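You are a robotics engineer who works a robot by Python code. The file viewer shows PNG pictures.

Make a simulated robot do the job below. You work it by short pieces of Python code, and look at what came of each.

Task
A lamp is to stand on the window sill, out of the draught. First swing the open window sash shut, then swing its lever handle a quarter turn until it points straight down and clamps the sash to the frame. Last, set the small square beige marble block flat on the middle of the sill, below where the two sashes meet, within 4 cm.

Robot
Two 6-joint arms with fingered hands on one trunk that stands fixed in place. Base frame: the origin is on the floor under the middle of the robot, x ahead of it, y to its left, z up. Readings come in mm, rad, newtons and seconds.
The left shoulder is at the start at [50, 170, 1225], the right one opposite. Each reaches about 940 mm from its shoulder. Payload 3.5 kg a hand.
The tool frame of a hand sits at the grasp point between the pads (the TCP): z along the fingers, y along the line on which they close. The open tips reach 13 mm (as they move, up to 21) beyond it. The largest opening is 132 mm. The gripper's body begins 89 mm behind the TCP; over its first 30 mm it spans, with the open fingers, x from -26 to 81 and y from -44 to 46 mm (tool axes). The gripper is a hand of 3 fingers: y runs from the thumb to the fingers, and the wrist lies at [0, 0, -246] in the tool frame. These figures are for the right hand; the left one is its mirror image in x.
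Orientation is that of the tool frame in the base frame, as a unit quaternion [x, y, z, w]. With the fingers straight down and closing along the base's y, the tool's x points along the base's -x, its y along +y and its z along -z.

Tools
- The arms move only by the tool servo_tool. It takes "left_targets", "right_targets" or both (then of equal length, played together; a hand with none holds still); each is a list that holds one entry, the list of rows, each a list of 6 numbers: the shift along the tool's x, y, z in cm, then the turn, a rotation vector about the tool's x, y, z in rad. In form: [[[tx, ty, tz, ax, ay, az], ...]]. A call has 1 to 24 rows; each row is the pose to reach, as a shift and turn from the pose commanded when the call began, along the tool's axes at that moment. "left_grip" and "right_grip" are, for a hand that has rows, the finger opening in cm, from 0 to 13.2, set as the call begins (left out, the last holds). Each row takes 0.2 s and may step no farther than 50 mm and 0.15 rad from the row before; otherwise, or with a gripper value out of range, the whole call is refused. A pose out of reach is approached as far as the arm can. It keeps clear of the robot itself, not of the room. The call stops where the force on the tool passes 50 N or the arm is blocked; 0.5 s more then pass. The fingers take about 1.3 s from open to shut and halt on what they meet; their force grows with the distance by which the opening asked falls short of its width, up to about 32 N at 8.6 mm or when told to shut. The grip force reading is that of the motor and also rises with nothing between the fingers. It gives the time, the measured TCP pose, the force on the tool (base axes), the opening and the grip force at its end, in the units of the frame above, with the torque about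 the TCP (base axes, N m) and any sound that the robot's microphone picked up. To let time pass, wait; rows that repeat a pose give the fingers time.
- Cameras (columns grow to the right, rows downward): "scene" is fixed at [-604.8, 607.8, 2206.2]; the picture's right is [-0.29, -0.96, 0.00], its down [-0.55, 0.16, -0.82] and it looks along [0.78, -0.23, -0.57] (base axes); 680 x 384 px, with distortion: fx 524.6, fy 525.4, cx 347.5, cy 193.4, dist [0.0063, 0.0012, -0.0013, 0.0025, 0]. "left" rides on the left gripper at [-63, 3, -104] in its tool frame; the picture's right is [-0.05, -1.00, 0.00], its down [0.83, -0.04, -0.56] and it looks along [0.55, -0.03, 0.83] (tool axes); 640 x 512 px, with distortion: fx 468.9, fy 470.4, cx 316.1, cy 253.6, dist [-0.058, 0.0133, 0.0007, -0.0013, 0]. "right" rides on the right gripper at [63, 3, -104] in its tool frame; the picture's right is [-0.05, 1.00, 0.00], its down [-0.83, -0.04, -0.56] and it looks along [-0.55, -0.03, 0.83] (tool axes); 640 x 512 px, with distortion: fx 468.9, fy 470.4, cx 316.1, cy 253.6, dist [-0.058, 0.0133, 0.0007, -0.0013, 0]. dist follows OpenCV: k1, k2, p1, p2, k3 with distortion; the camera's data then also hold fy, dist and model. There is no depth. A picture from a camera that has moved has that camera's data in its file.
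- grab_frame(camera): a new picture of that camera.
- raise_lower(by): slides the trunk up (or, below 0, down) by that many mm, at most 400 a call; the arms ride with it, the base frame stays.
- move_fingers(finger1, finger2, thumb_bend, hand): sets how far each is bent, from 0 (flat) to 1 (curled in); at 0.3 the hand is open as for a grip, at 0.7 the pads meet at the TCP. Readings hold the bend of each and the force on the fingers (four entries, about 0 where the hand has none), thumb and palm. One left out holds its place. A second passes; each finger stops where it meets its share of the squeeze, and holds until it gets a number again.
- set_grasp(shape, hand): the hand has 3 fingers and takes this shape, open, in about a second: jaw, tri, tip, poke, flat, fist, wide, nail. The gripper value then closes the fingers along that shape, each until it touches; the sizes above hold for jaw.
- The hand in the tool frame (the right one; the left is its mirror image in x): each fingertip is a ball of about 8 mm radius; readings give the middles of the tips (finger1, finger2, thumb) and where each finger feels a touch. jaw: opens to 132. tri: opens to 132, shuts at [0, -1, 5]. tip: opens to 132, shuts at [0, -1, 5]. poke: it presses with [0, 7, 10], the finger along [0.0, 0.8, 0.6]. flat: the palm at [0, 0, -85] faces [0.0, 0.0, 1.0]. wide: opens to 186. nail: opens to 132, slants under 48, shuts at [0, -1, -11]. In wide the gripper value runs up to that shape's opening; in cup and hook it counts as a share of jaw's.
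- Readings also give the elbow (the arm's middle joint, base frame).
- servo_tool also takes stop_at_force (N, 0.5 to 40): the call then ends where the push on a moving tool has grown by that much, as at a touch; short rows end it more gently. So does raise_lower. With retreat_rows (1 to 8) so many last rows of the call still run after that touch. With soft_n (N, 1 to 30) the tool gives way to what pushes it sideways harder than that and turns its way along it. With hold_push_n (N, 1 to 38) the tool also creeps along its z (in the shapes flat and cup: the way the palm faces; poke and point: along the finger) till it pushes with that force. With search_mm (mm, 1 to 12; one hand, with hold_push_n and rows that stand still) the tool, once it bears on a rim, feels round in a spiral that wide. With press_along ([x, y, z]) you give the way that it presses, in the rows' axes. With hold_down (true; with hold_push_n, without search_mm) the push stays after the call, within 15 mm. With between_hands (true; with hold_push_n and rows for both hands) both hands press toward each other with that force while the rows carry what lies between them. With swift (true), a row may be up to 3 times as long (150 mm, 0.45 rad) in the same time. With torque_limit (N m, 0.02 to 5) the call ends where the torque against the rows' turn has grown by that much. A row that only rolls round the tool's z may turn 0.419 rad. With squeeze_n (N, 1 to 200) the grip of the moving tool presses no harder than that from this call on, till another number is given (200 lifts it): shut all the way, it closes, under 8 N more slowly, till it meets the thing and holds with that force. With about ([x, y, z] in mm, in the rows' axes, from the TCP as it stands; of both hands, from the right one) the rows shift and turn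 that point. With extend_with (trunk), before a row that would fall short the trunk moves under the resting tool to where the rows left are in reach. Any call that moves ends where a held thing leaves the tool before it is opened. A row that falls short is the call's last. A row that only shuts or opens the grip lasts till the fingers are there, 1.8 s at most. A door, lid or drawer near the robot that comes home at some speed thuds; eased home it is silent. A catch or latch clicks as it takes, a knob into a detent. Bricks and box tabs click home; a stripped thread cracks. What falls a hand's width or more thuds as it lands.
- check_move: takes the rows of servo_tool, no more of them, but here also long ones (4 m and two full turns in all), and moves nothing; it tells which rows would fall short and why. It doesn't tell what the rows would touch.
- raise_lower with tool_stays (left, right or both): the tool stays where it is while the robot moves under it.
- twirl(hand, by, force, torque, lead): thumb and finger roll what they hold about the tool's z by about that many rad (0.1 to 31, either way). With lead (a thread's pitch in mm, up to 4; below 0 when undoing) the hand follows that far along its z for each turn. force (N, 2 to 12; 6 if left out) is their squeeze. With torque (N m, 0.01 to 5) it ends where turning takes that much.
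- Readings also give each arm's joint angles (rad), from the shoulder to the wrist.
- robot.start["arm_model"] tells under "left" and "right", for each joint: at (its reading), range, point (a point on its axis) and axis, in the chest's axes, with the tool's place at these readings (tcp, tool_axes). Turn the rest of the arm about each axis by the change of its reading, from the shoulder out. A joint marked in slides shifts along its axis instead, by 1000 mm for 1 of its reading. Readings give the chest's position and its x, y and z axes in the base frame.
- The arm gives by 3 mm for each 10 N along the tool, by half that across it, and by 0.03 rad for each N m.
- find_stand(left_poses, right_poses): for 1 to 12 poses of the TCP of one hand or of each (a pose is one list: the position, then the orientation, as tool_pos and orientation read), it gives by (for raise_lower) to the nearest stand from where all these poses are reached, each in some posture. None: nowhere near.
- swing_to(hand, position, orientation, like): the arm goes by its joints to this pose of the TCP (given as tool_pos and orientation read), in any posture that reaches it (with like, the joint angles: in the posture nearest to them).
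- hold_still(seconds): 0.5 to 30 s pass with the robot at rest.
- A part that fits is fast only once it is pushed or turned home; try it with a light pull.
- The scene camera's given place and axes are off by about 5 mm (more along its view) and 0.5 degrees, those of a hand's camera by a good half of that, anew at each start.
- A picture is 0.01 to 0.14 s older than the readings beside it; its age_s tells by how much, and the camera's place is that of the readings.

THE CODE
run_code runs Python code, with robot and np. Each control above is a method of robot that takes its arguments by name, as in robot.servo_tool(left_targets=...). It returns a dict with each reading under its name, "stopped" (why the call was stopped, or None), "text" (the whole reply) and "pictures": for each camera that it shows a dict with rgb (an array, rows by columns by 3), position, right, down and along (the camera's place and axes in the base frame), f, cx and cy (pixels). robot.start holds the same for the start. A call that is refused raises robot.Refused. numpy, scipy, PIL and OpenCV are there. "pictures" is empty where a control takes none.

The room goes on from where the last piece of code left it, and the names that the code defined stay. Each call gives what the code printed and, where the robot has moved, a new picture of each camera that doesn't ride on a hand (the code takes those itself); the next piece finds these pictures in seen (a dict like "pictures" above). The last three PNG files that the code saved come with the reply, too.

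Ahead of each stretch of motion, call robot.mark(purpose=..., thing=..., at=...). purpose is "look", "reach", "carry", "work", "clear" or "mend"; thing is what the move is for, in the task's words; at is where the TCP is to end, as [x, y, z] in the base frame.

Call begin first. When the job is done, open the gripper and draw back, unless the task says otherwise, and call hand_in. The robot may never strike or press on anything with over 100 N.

Request:
begin()

```text
The code runs in /workdir/runs/start0.
time: 0.0
left_tool_pos: [563.1, 170.6, 1217.1]
left_orientation: [0.0, 1.0, 0.001, 0.001]
left_wrist_force: [0.3, 0.2, 0.4]
left_moment: [0.01, 0.0, 0.03]
left_width: 132.1
left_grasp_force: 0.1
left_shape: jaw
left_bend: [0.3, 0.3, 0.3]
left_finger forces: [0.0, 0.0, 0.0, 0.0, 0.0, 0.0]
left_fingertips: [[-11.6, 74.0, 4.9], [12.5, 73.5, 5.3], [0.5, -75.0, 3.9]]
left_joint angles: [-0.002, 2.009, 0.0, 0.145, -0.003, -2.009, 1.571]
left_elbow: [474.5, 169.4, 1422.9]
right_tool_pos: [561.4, -169.6, 1219.1]
right_orientation: [0.001, 1.0, -0.001, 0.0]
right_wrist_force: [-1.3, -0.5, 0.0]
right_moment: [-0.02, -0.02, 0.01]
right_width: 131.9
right_grasp_force: 0.1
right_shape: jaw
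right_bend: [0.3, 0.3, 0.3]
right_finger forces: [0.0, 0.0, 0.1, 0.1, 0.0, 0.0]
right_fingertips: [[12.4, 73.9, 5.0], [-12.3, 73.5, 4.8], [-0.2, -75.0, 3.9]]
right_joint angles: [0.0, 2.011, 0.0, 0.145, 0.0, -2.011, -1.571]
right_elbow: [471.9, -170.3, 1420.6]
trunk travel left (down, up): [-710.0, 0.0]
chest position: [1.2, -1.2, 1223.8]
chest axes: [[1.0, 0.0, -0.0009], [0.0, 1.0, 0.0], [0.0009, 0.0, 1.0]]
at 0 s; pictures: scene
```

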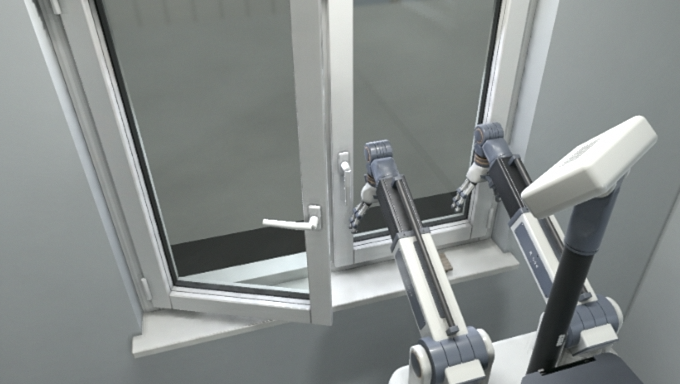

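```python
import numpy as np, cv2
from PIL import Image
print(robot.start.keys())
for k,v in robot.start.items():
    if k not in('pictures','text'): print(k,v)
P0={}
for c in ['scene','left','right']:
    r=robot.grab_frame(camera=c)
    p=r['pictures'][c]; P0[c]=p
    print(c,{k:v for k,v in p.items() if k!='rgb'})
    im=Image.fromarray(p['rgb'])
    if c=='scene': im=im.resize((im.width*3,im.height*3),Image.LANCZOS)
    im.save(f'{c}0.png')
```

```text
dict_keys(['stopped', 'text', 'time', 'left_tool_pos', 'left_orientation', 'left_wrist_force', 'left_moment', 'left_width', 'left_grasp_force', 'left_shape', 'left_bend', 'left_finger forces', 'left_fingertips', 'left_joint angles', 'left_elbow', 'right_tool_pos', 'right_orientation', 'right_wrist_force', 'right_moment', 'right_width', 'right_grasp_force', 'right_shape', 'right_bend', 'right_finger forces', 'right_fingertips', 'right_joint angles', 'right_elbow', 'trunk travel left (down, up)', 'chest position', 'chest axes', 'pictures', 'arm_model'])
stopped None
time 0.0
left_tool_pos [563.1, 170.6, 1217.1]
left_orientation [0.0, 1.0, 0.001, 0.001]
left_wrist_force [0.3, 0.2, 0.4]
left_moment [0.01, 0.0, 0.03]
left_width 132.1
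left_grasp_force 0.1
left_shape jaw
left_bend [0.3, 0.3, 0.3]
left_finger forces [0.0, 0.0, 0.0, 0.0, 0.0, 0.0]
left_fingertips [[-11.6, 74.0, 4.9], [12.5, 73.5, 5.3], [0.5, -75.0, 3.9]]
left_joint angles [-0.002, 2.009, 0.0, 0.145, -0.003, -2.009, 1.571]
left_elbow [474.5, 169.4, 1422.9]
right_tool_pos [561.4, -169.6, 1219.1]
right_orientation [0.001, 1.0, -0.001, 0.0]
right_wrist_force [-1.3, -0.5, 0.0]
right_moment [-0.02, -0.02, 0.01]
right_width 131.9
right_grasp_force 0.1
right_shape jaw
right_bend [0.3, 0.3, 0.3]
right_finger forces [0.0, 0.0, 0.1, 0.1, 0.0, 0.0]
right_fingertips [[12.4, 73.9, 5.0], [-12.3, 73.5, 4.8], [-0.2, -75.0, 3.9]]
right_joint angles [0.0, 2.011, 0.0, 0.145, 0.0, -2.011, -1.571]
right_elbow [471.9, -170.3, 1420.6]
trunk travel left (down, up) [-710.0, 0.0]
chest position [1.2, -1.2, 1223.8]
chest axes [[1.0, 0.0, -0.0009], [0.0, 1.0, 0.0], [0.0009, 0.0, 1.0]]
arm_model {'left': {'at': [-0.00105, 2.00957, 0.0, 0.14486, -0.00262, -2.0087, 1.5708], 'range': [[-1.8675, 1.8675], [0.66323, 2.40855], [0.0, 0.0], [0.0, 0.27925], [-2.86234, 2.86234], [-2.00713, 2.00713], [-3.00197, 3.00197]], 'point': [[49.0, 170.0, -129.2], [48.8, 170.0, 0.8], [320.3, 169.7, 128.5], [469.4, 169.5, 198.7], [469.4, 169.5, 198.7], [559.9, 169.4, 241.3], [560.0, 169.6, 176.3]], 'axis': [[-0.0009, 0.0, 1.0], [-0.0011, -1.0, 0.0], [0.0, 0.0, 0.0], [0.9048, -0.001, 0.4258], [-0.9048, 0.001, -0.4258], [0.0, -1.0, -0.0024], [-0.0018, -0.0024, 1.0]], 'slides': [False, False, False, True, False, False, False], 'tcp': [560.4, 170.0, -5.1], 'tool_axes': [[-1.0, 0.0, -0.0018], [0.0, 1.0, 0.0024], [0.0018, 0.0024, -1.0]]}, 'right': {'at': [0.0, 2.01132, 0.0, 0.14539, 0.0, -2.0101, -1.5708], 'range': [[-1.8675, 1.8675], [0.66323, 2.40855], [0.0, 0.0], [0.0, 0.27925], [-2.86234, 2.86234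], [-2.00713, 2.00713], [-3.00197, 3.00197]], 'point': [[49.0, -170.0, -129.2], [48.8, -170.0, 0.8], [320.1, -170.0, 129.0], [469.7, -170.0, 199.6], [469.7, -170.0, 199.6], [560.1, -170.0, 242.4], [560.3, -170.0, 177.4]], 'axis': [[0.0009, 0.0, -1.0], [0.0, -1.0, 0.0], [0.0, 0.0, 0.0], [0.9042, 0.0, 0.4272], [0.9042, 0.0, 0.4272], [0.0, -1.0, 0.0], [0.0021, 0.0, -1.0]], 'slides': [False, False, False, True, False, False, False], 'tcp': [560.6, -170.0, -4.0], 'tool_axes': [[-1.0, 0.0001, -0.0021], [0.0001, 1.0, 0.0], [0.0021, 0.0, -1.0]]}}
scene {'position': array([-604.8,  607.8, 2206.2]), 'right': array([-0.2863, -0.9581,  0.    ]), 'down': array([-0.5509,  0.1646, -0.8181]), 'along': array([ 0.7839, -0.2342, -0.575 ]), 'f': 524.6, 'cx': 347.5, 'cy': 193.4, 'fy': 525.4, 'dist': array([ 0.0063,  0.0012, -0.0013,  0.0025,  0.    ]), 'model': 'radial', 'age_s': 0.114}
left {'position': array([ 625.7,  173.5, 1322.1]), 'right': array([ 0.0515, -0.9986, -0.0017]), 'down': array([-0.8304, -0.0438,  0.5554]), 'along': array([-0.5548, -0.0272, -0.8316]), 'f': 468.9, 'cx': 316.1, 'cy': 253.6, 'fy': 470.4, 'dist': array([-0.058 ,  0.0133,  0.0007, -0.0013,  0.    ]), 'model': 'radial', 'age_s': 0.033}
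right {'position': array([ 499.9, -166.5, 1321.8]), 'right': array([ 5.230e-02,  9.986e-01, -1.000e-04]), 'down': array([ 0.8303, -0.0434,  0.5556]), 'along': array([ 0.5548, -0.0292, -0.8315]), 'f': 468.9, 'cx': 316.1, 'cy': 253.6, 'fy': 470.4, 'dist': array([-0.058 ,  0.0133,  0.0007, -0.0013,  0.    ]), 'model': 'radial', 'age_s': 0.043}
at 0 s; pictures: left0.png, right0.png
```

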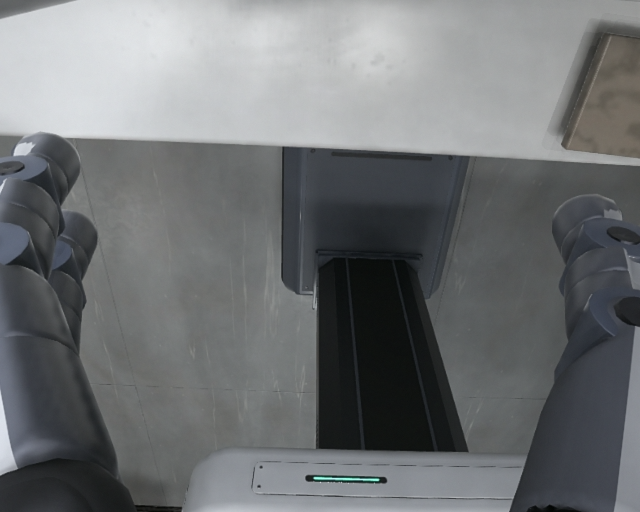

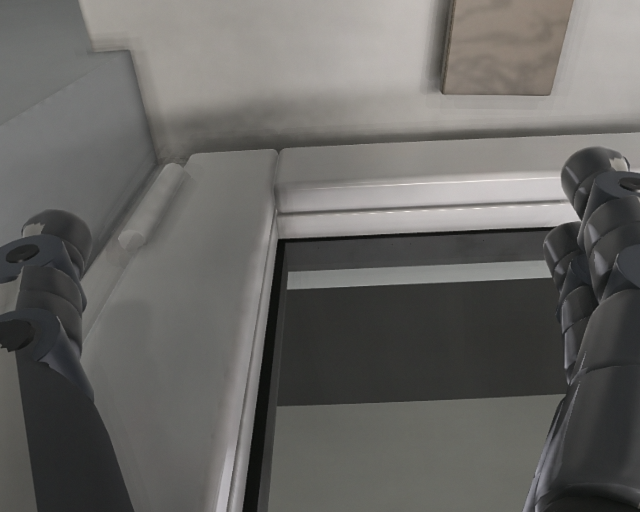

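View /workdir/runs/start0/scene0.png

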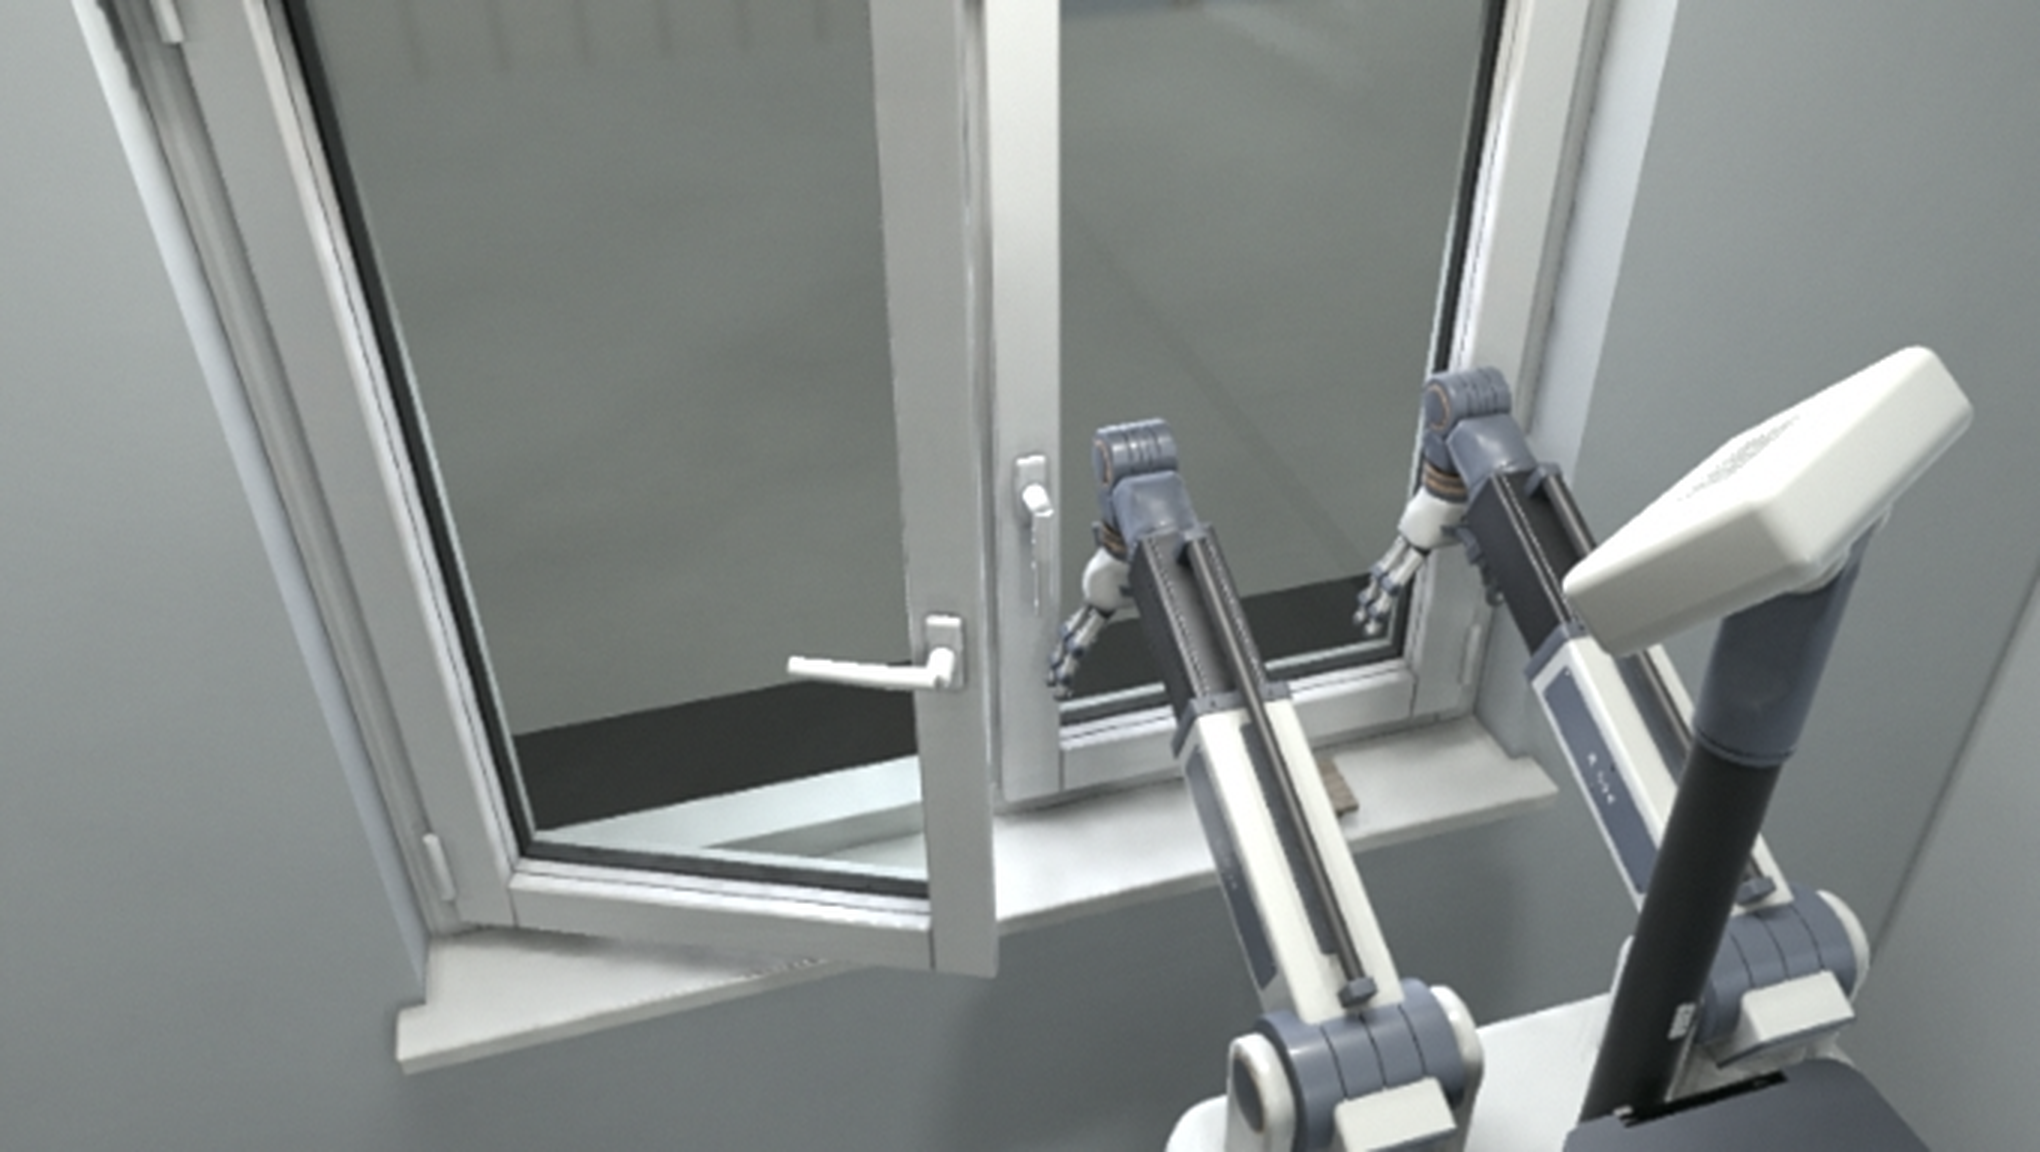

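```python
from scipy.spatial.transform import Rotation as Rot
from PIL import ImageDraw
def K(p): return np.array([[p['f'],0,p['cx']],[0,p['fy'],p['cy']],[0,0,1.]])
def Rc(p): return np.array([p['right'],p['down'],p['along']])
def ray(p,u,v):
    x=cv2.undistortPoints(np.array([[[u,v]]],float),K(p),np.array(p['dist'],float))[0,0]
    d=Rc(p).T@np.array([x[0],x[1],1.]); return np.array(p['position'],float),d/np.linalg.norm(d)
def proj(p,X):
    X=np.atleast_2d(np.array(X,float)); c=(X-p['position'])@Rc(p).T
    return cv2.projectPoints(c,np.zeros(3),np.zeros(3),K(p),np.array(p['dist'],float))[0][:,0]
def tri(*obs):
    A=np.zeros((3,3));b=np.zeros(3);rs=[ray(*o) for o in obs]
    for o,d in rs:
        M=np.eye(3)-np.outer(d,d);A+=M;b+=M@o
    X=np.linalg.solve(A,b)
    return X,[float(np.linalg.norm(np.cross(X-o,d))) for o,d in rs]
def onpl(p,u,v,ax,val):
    o,d=ray(p,u,v); return o+d*(val-o[ax])/d[ax]
def crop(p,x0,y0,x1,y1,s,name,step=10,pts=None):
    im=Image.fromarray(p['rgb'] if isinstance(p,dict) else p).crop((x0,y0,x1,y1)).resize(((x1-x0)*s,(y1-y0)*s),Image.BICUBIC)
    d=ImageDraw.Draw(im)
    for x in range((x0//step+1)*step,x1,step):
        X=(x-x0+.5)*s; d.line([X,0,X,8],fill='red'); d.text((X+2,8),str(x),fill='red')
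    for y in range((y0//step+1)*step,y1,step):
        Y=(y-y0+.5)*s; d.line([0,Y,8,Y],fill='red'); d.text((10,Y-4),str(y),fill='red')
    if pts is not None:
        for u,v in pts:
            X=(u-x0+.5)*s;Y=(v-y0+.5)*s; d.ellipse([X-3,Y-3,X+3,Y+3],outline='lime')
    im.save(name)
# average scene frames
fr=[robot.grab_frame(camera='scene')['pictures']['scene']['rgb'].astype(float) for i in range(6)]
S=dict(P0['scene']); S['rgb']=np.mean(fr,0).astype(np.uint8)
crop(S,250,140,370,250,9,'a.png')
crop(S,400,190,530,300,8,'b.png')
crop(S,120,230,360,370,6,'c.png')
```

```text
at 0 s; pictures: a.png, b.png, c.png
```

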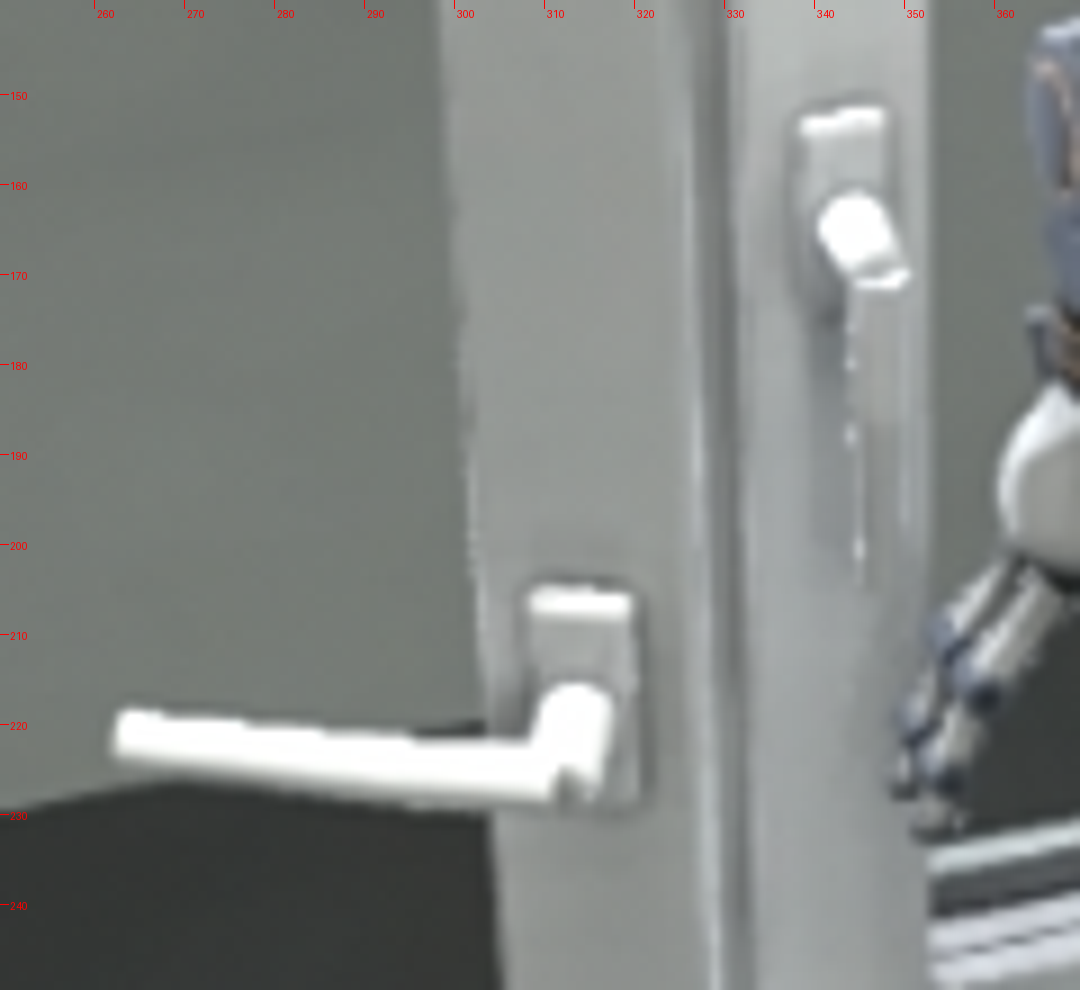

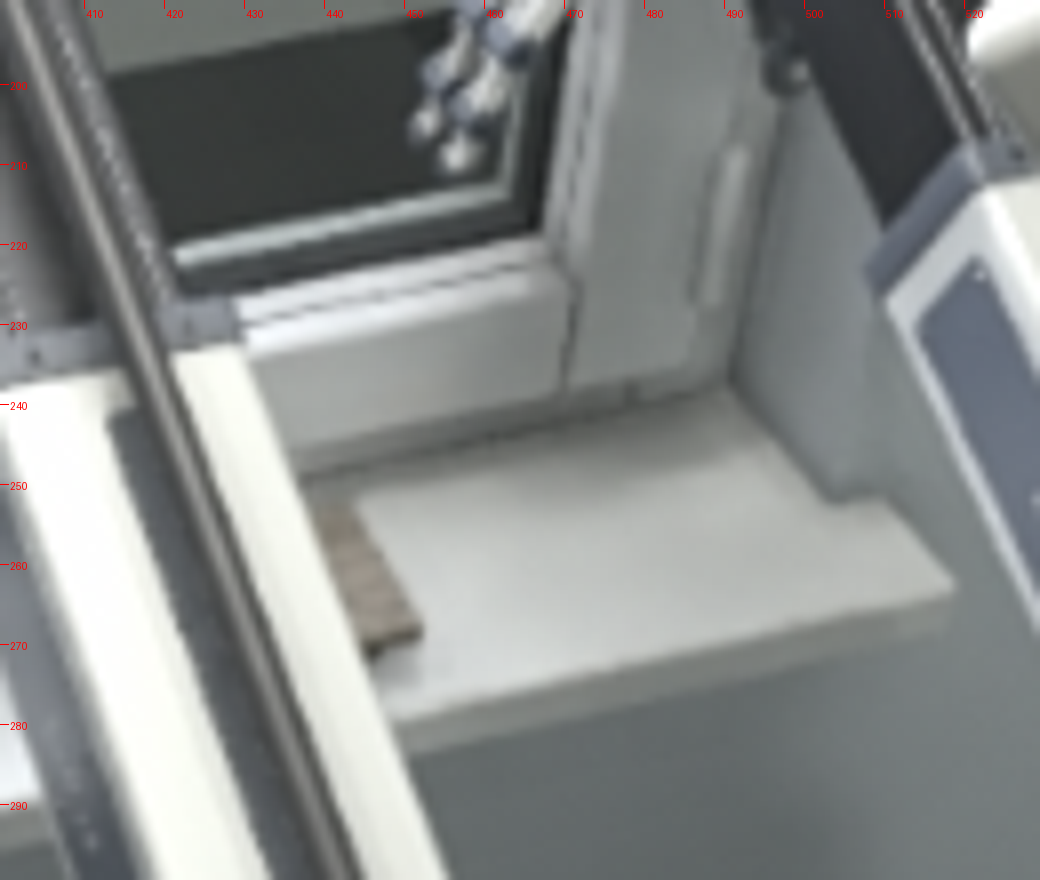

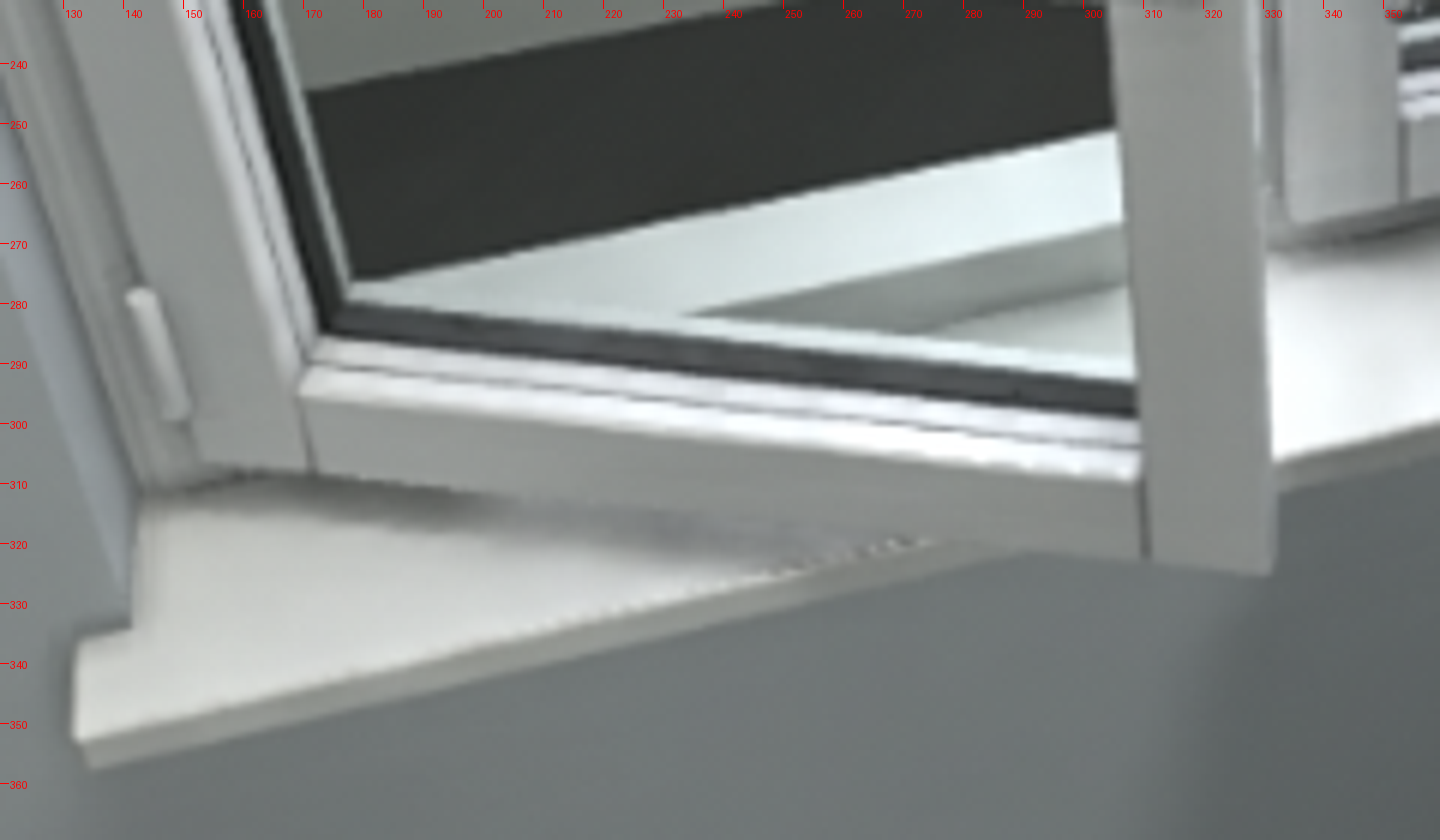

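```python
L=P0['left'];Rr=P0['right']
crop(L,520,0,640,180,6,'a.png')
crop(Rr,400,0,640,160,5,'b.png')
crop(Rr,60,20,320,280,4,'c.png')
```

```text
at 0 s; pictures: a.png, b.png, c.png
```

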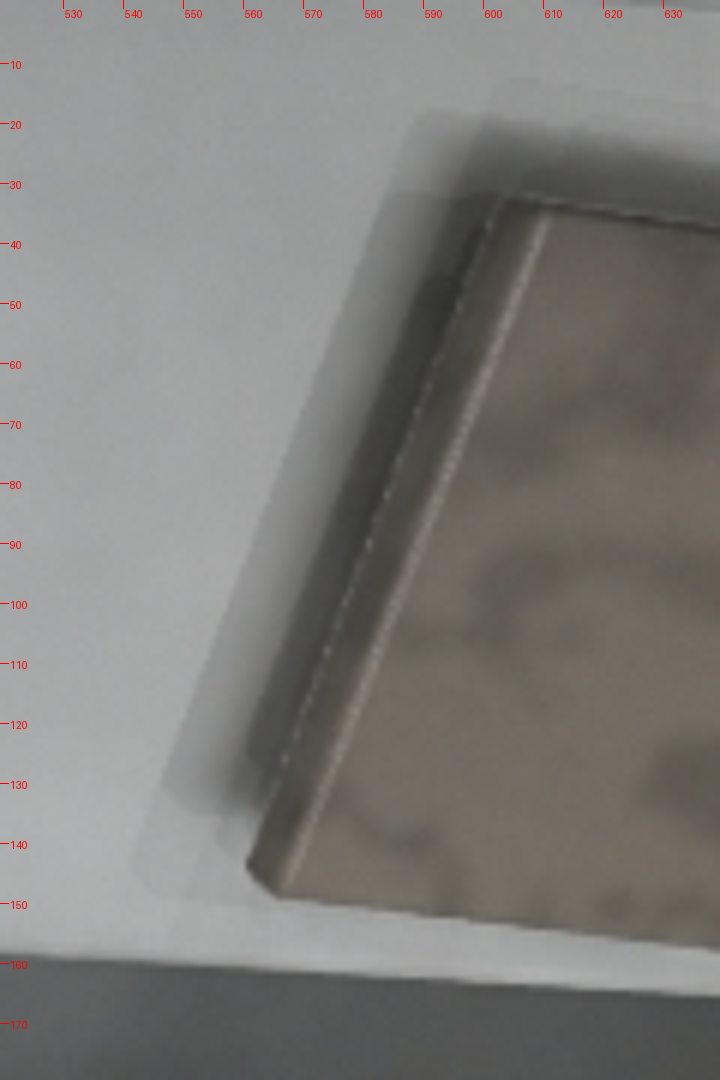

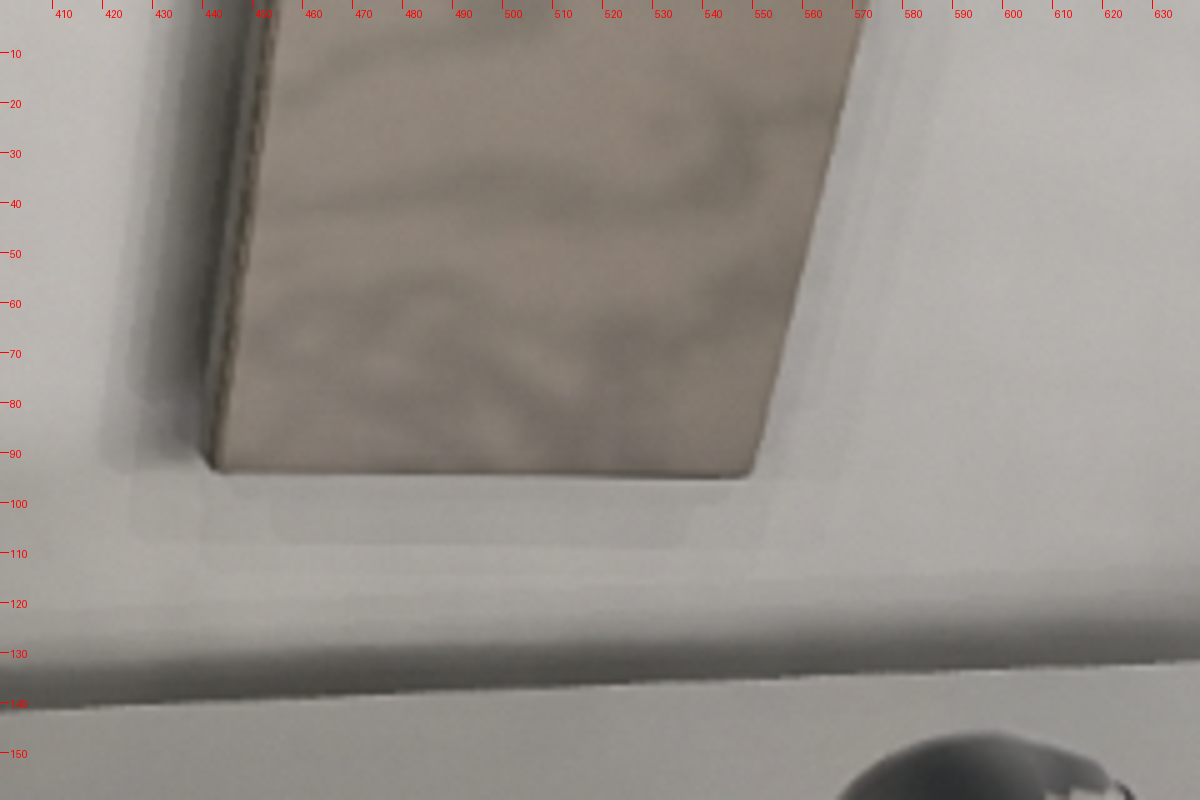

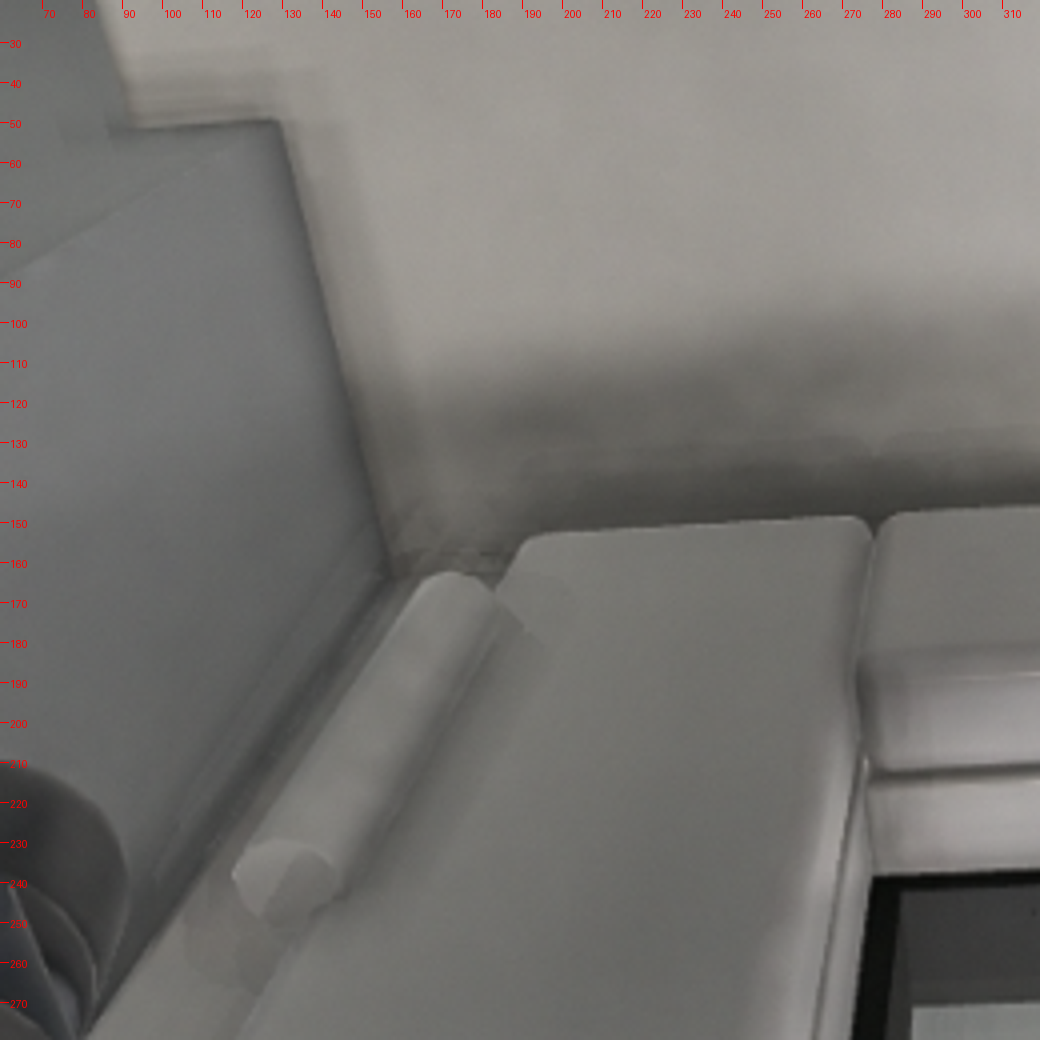

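```python
np.set_printoptions(precision=1,suppress=True)
print('blk far left',tri((L,610.5,34.5),(Rr,549.5,94.5)))
print('blk far right',tri((S,443.5,252.3),(Rr,443,93.5)))
print('reveal/wall corner at sill',tri((S,503.5,252.3),(Rr,129,49.5)))
print('sill horn/wall',tri((S,509.7,251.5),(Rr,91,52)))
print('reveal/frame corner',tri((S,490.5,238),(Rr,157,160)))
print('hinge top',tri((S,491.5,208),(Rr,130,239)))
print('rail joint bottom',tri((S,470,238.5),(Rr,278,149)))
print('glass bead corner',tri((S,467,218.7),(Rr,277.5,238)))
```

```text
blk far left (array([ 590.9,  -14.4, 1006.6]), [0.44732962652792946, 0.4473296265280139])
blk far right (array([ 585.1,  -88.5, 1019.8]), [2.0197788712547133, 2.019778871254699])
reveal/wall corner at sill (array([ 548.5, -293.4, 1000.1]), [2.9084901161095016, 2.9084901161093724])
sill horn/wall (array([ 549.3, -319.8,  996.3]), [1.9614194135110345, 1.96141941351095])
reveal/frame corner (array([ 624.2, -288.2, 1005. ]), [0.1578801566379173, 0.15788015663778826])
hinge top (array([ 588.9, -242.3, 1172.5]), [0.6910656627930339, 0.6910656627931336])
rail joint bottom (array([ 609.3, -196.3, 1036.5]), [0.4747065747762515, 0.4747065747763211])
glass bead corner (array([ 639.9, -193.7, 1098.7]), [2.901764845221622, 2.901764845221623])
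at 0 s; pictures: none, as the robot has not moved
```

```python
st=robot.start
def pose(r,h): return np.array(r[h+'_tool_pos'],float),Rot.from_quat(r[h+'_orientation']).as_matrix()
for h in['left','right']:
    p,R=pose(st,h)
    T=np.array([p+R@np.array(t) for t in st[h+'_fingertips']]); print(h,T,proj(S,T))
for z in (1000,1007,1012):
    print('z',z)
    print(' L block',onpl(L,610.5,34.5,2,z),onpl(L,566,149,2,z),onpl(L,639,157.5,2,z),onpl(L,639,38.5,2,z))
    print(' L block bottom',onpl(L,603,32,2,z),onpl(L,560.5,143.5,2,z))
    print(' R block',onpl(Rr,549.5,94.5,2,z),onpl(Rr,443,93.5,2,z),onpl(Rr,573,1,2,z),onpl(Rr,455,1,2,z))
    print(' S block',onpl(S,443.5,252.3,2,z),onpl(S,452,267.5,2,z))
    print(' L sill edge',onpl(L,0,135,2,z),onpl(L,280,146.5,2,z),onpl(L,520,158.3,2,z),onpl(L,639,165.3,2,z))
    print(' S sill',[onpl(S,*q,2,z) for q in [(518.5,262.5),(449,279.3),(332,306.7),(131.7,352.5),(132.5,336.5),(141.3,334),(142.5,312),(503.5,252.3),(490.5,238)]])
    print(' R sill',[onpl(Rr,*q,2,z) for q in [(129,49.5),(91,52),(157,160)]])
```

```text
left [[ 574.7  244.6 1212.4]
 [ 550.6  244.1 1211.9]
 [ 562.6   95.6 1213. ]] [[350.9 227.8]
 [353.4 232.7]
 [398.7 221.2]]
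right [[ 549.1  -95.7 1214. ]
 [ 573.8  -96.1 1214.2]
 [ 561.4 -244.6 1215.4]] [[457.6 212.7]
 [454.2 208.1]
 [498.3 202. ]]
z 1000
 L block [ 590.5  -18.6 1000. ] [ 512.1  -15.  1000. ] [ 509.4  -73.2 1000. ] [ 589.7  -38.6 1000. ]
 L block bottom [ 591.6  -13.  1000. ] [ 516.    -9.4 1000. ]
 R block [ 592.3  -11.1 1000. ] [ 588.9  -84.9 1000. ] [ 534.5   -8.  1000. ] [ 532.3  -82.2 1000. ]
 S block [ 607.1  -99.3 1000. ] [ 529.7  -93.8 1000. ]
 L sill edge [ 501.7  396.5 1000. ] [ 501.7  193.6 1000. ] [ 502.8   17.3 1000. ] [ 503.3  -75.9 1000. ]
 S sill [array([ 488.2, -318.2, 1000. ]), array([ 482.1,  -60. , 1000. ]), array([ 476.2,  334.6, 1000. ]), array([ 471.7,  916.9, 1000. ]), array([ 530.1,  916.7, 1000. ]), array([ 532.4,  892.5, 1000. ]), array([ 619.3,  890.9, 1000. ]), array([ 548.2, -296.7, 1000. ]), array([ 629.3, -292.1, 1000. ])]
 R sill [array([ 549.5, -290.6, 1000. ]), array([ 549.3, -316.1, 1000. ]), array([ 626.2, -290. , 1000. ])]
z 1007
 L block [ 591.3  -14.4 1007. ] [ 514.6  -10.9 1007. ] [ 511.9  -67.8 1007. ] [ 590.5  -33.9 1007. ]
 L block bottom [ 592.4   -9.  1007. ] [ 518.3   -5.5 1007. ]
 R block [ 590.3  -14.5 1007. ] [ 587.   -86.6 1007. ] [ 533.8  -11.4 1007. ] [ 531.6  -84.1 1007. ]
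 S block [ 600.1  -95.2 1007. ] [ 523.1  -89.7 1007. ]
 L sill edge [ 504.4  391.7 1007. ] [ 504.4  193.2 1007. ] [ 505.5   20.7 1007. ] [ 506.   -70.5 1007. ]
 S sill [array([ 481.9, -312.8, 1007. ]), array([ 475.7,  -56.1, 1007. ]), array([ 469.9,  336.1, 1007. ]), array([ 465.5,  915.1, 1007. ]), array([ 523.5,  914.9, 1007. ]), array([ 525.8,  890.9, 1007. ]), array([ 612.2,  889.2, 1007. ]), array([ 541.6, -291.5, 1007. ]), array([ 622.1, -286.9, 1007. ])]
 R sill [array([ 548.5, -287.9, 1007. ]), array([ 548.2, -312.8, 1007. ]), array([ 623.5, -287.3, 1007. ])]
z 1012
 L block [ 591.9  -11.4 1012. ] [ 516.3   -7.9 1012. ] [ 513.7  -64.  1012. ] [ 591.   -30.7 1012. ]
 L block bottom [ 592.9   -6.1 1012. ] [ 520.    -2.6 1012. ]
 R block [ 588.9  -16.9 1012. ] [ 585.6  -87.9 1012. ] [ 533.2  -13.9 1012. ] [ 531.1  -85.4 1012. ]
 S block [ 595.1  -92.3 1012. ] [ 518.4  -86.8 1012. ]
 L sill edge [ 506.3  388.2 1012. ] [ 506.3  192.9 1012. ] [ 507.4   23.1 1012. ] [ 507.9  -66.6 1012. ]
 S sill [array([ 477.4, -308.9, 1012. ]), array([ 471.2,  -53.3, 1012. ]), array([ 465.4,  337.3, 1012. ]), array([ 461. ,  913.8, 1012. ]), array([ 518.8,  913.6, 1012. ]), array([ 521.1,  889.7, 1012. ]), array([ 607.1,  888.1, 1012. ]), array([ 536.8, -287.7, 1012. ]), array([ 617. , -283.1, 1012. ])]
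 R sill [array([ 547.7, -286. , 1012. ]), array([ 547.5, -310.5, 1012. ]), array([ 621.5, -285.4, 1012. ])]
at 0 s; pictures: none, as the robot has not moved
```

```python
from scipy.optimize import least_squares
crop(S,440,185,480,225,20,'a.png',5,proj(S,[[549.1,-95.7,1214.],[573.8,-96.1,1214.2]]))
crop(S,335,205,375,245,20,'b.png',5,proj(S,[[574.7,244.6,1212.4],[550.6,244.1,1211.9]]))
crop(S,0,0,200,330,4,'c.png',10)
```

```text
at 0 s; pictures: a.png, b.png, c.png
```

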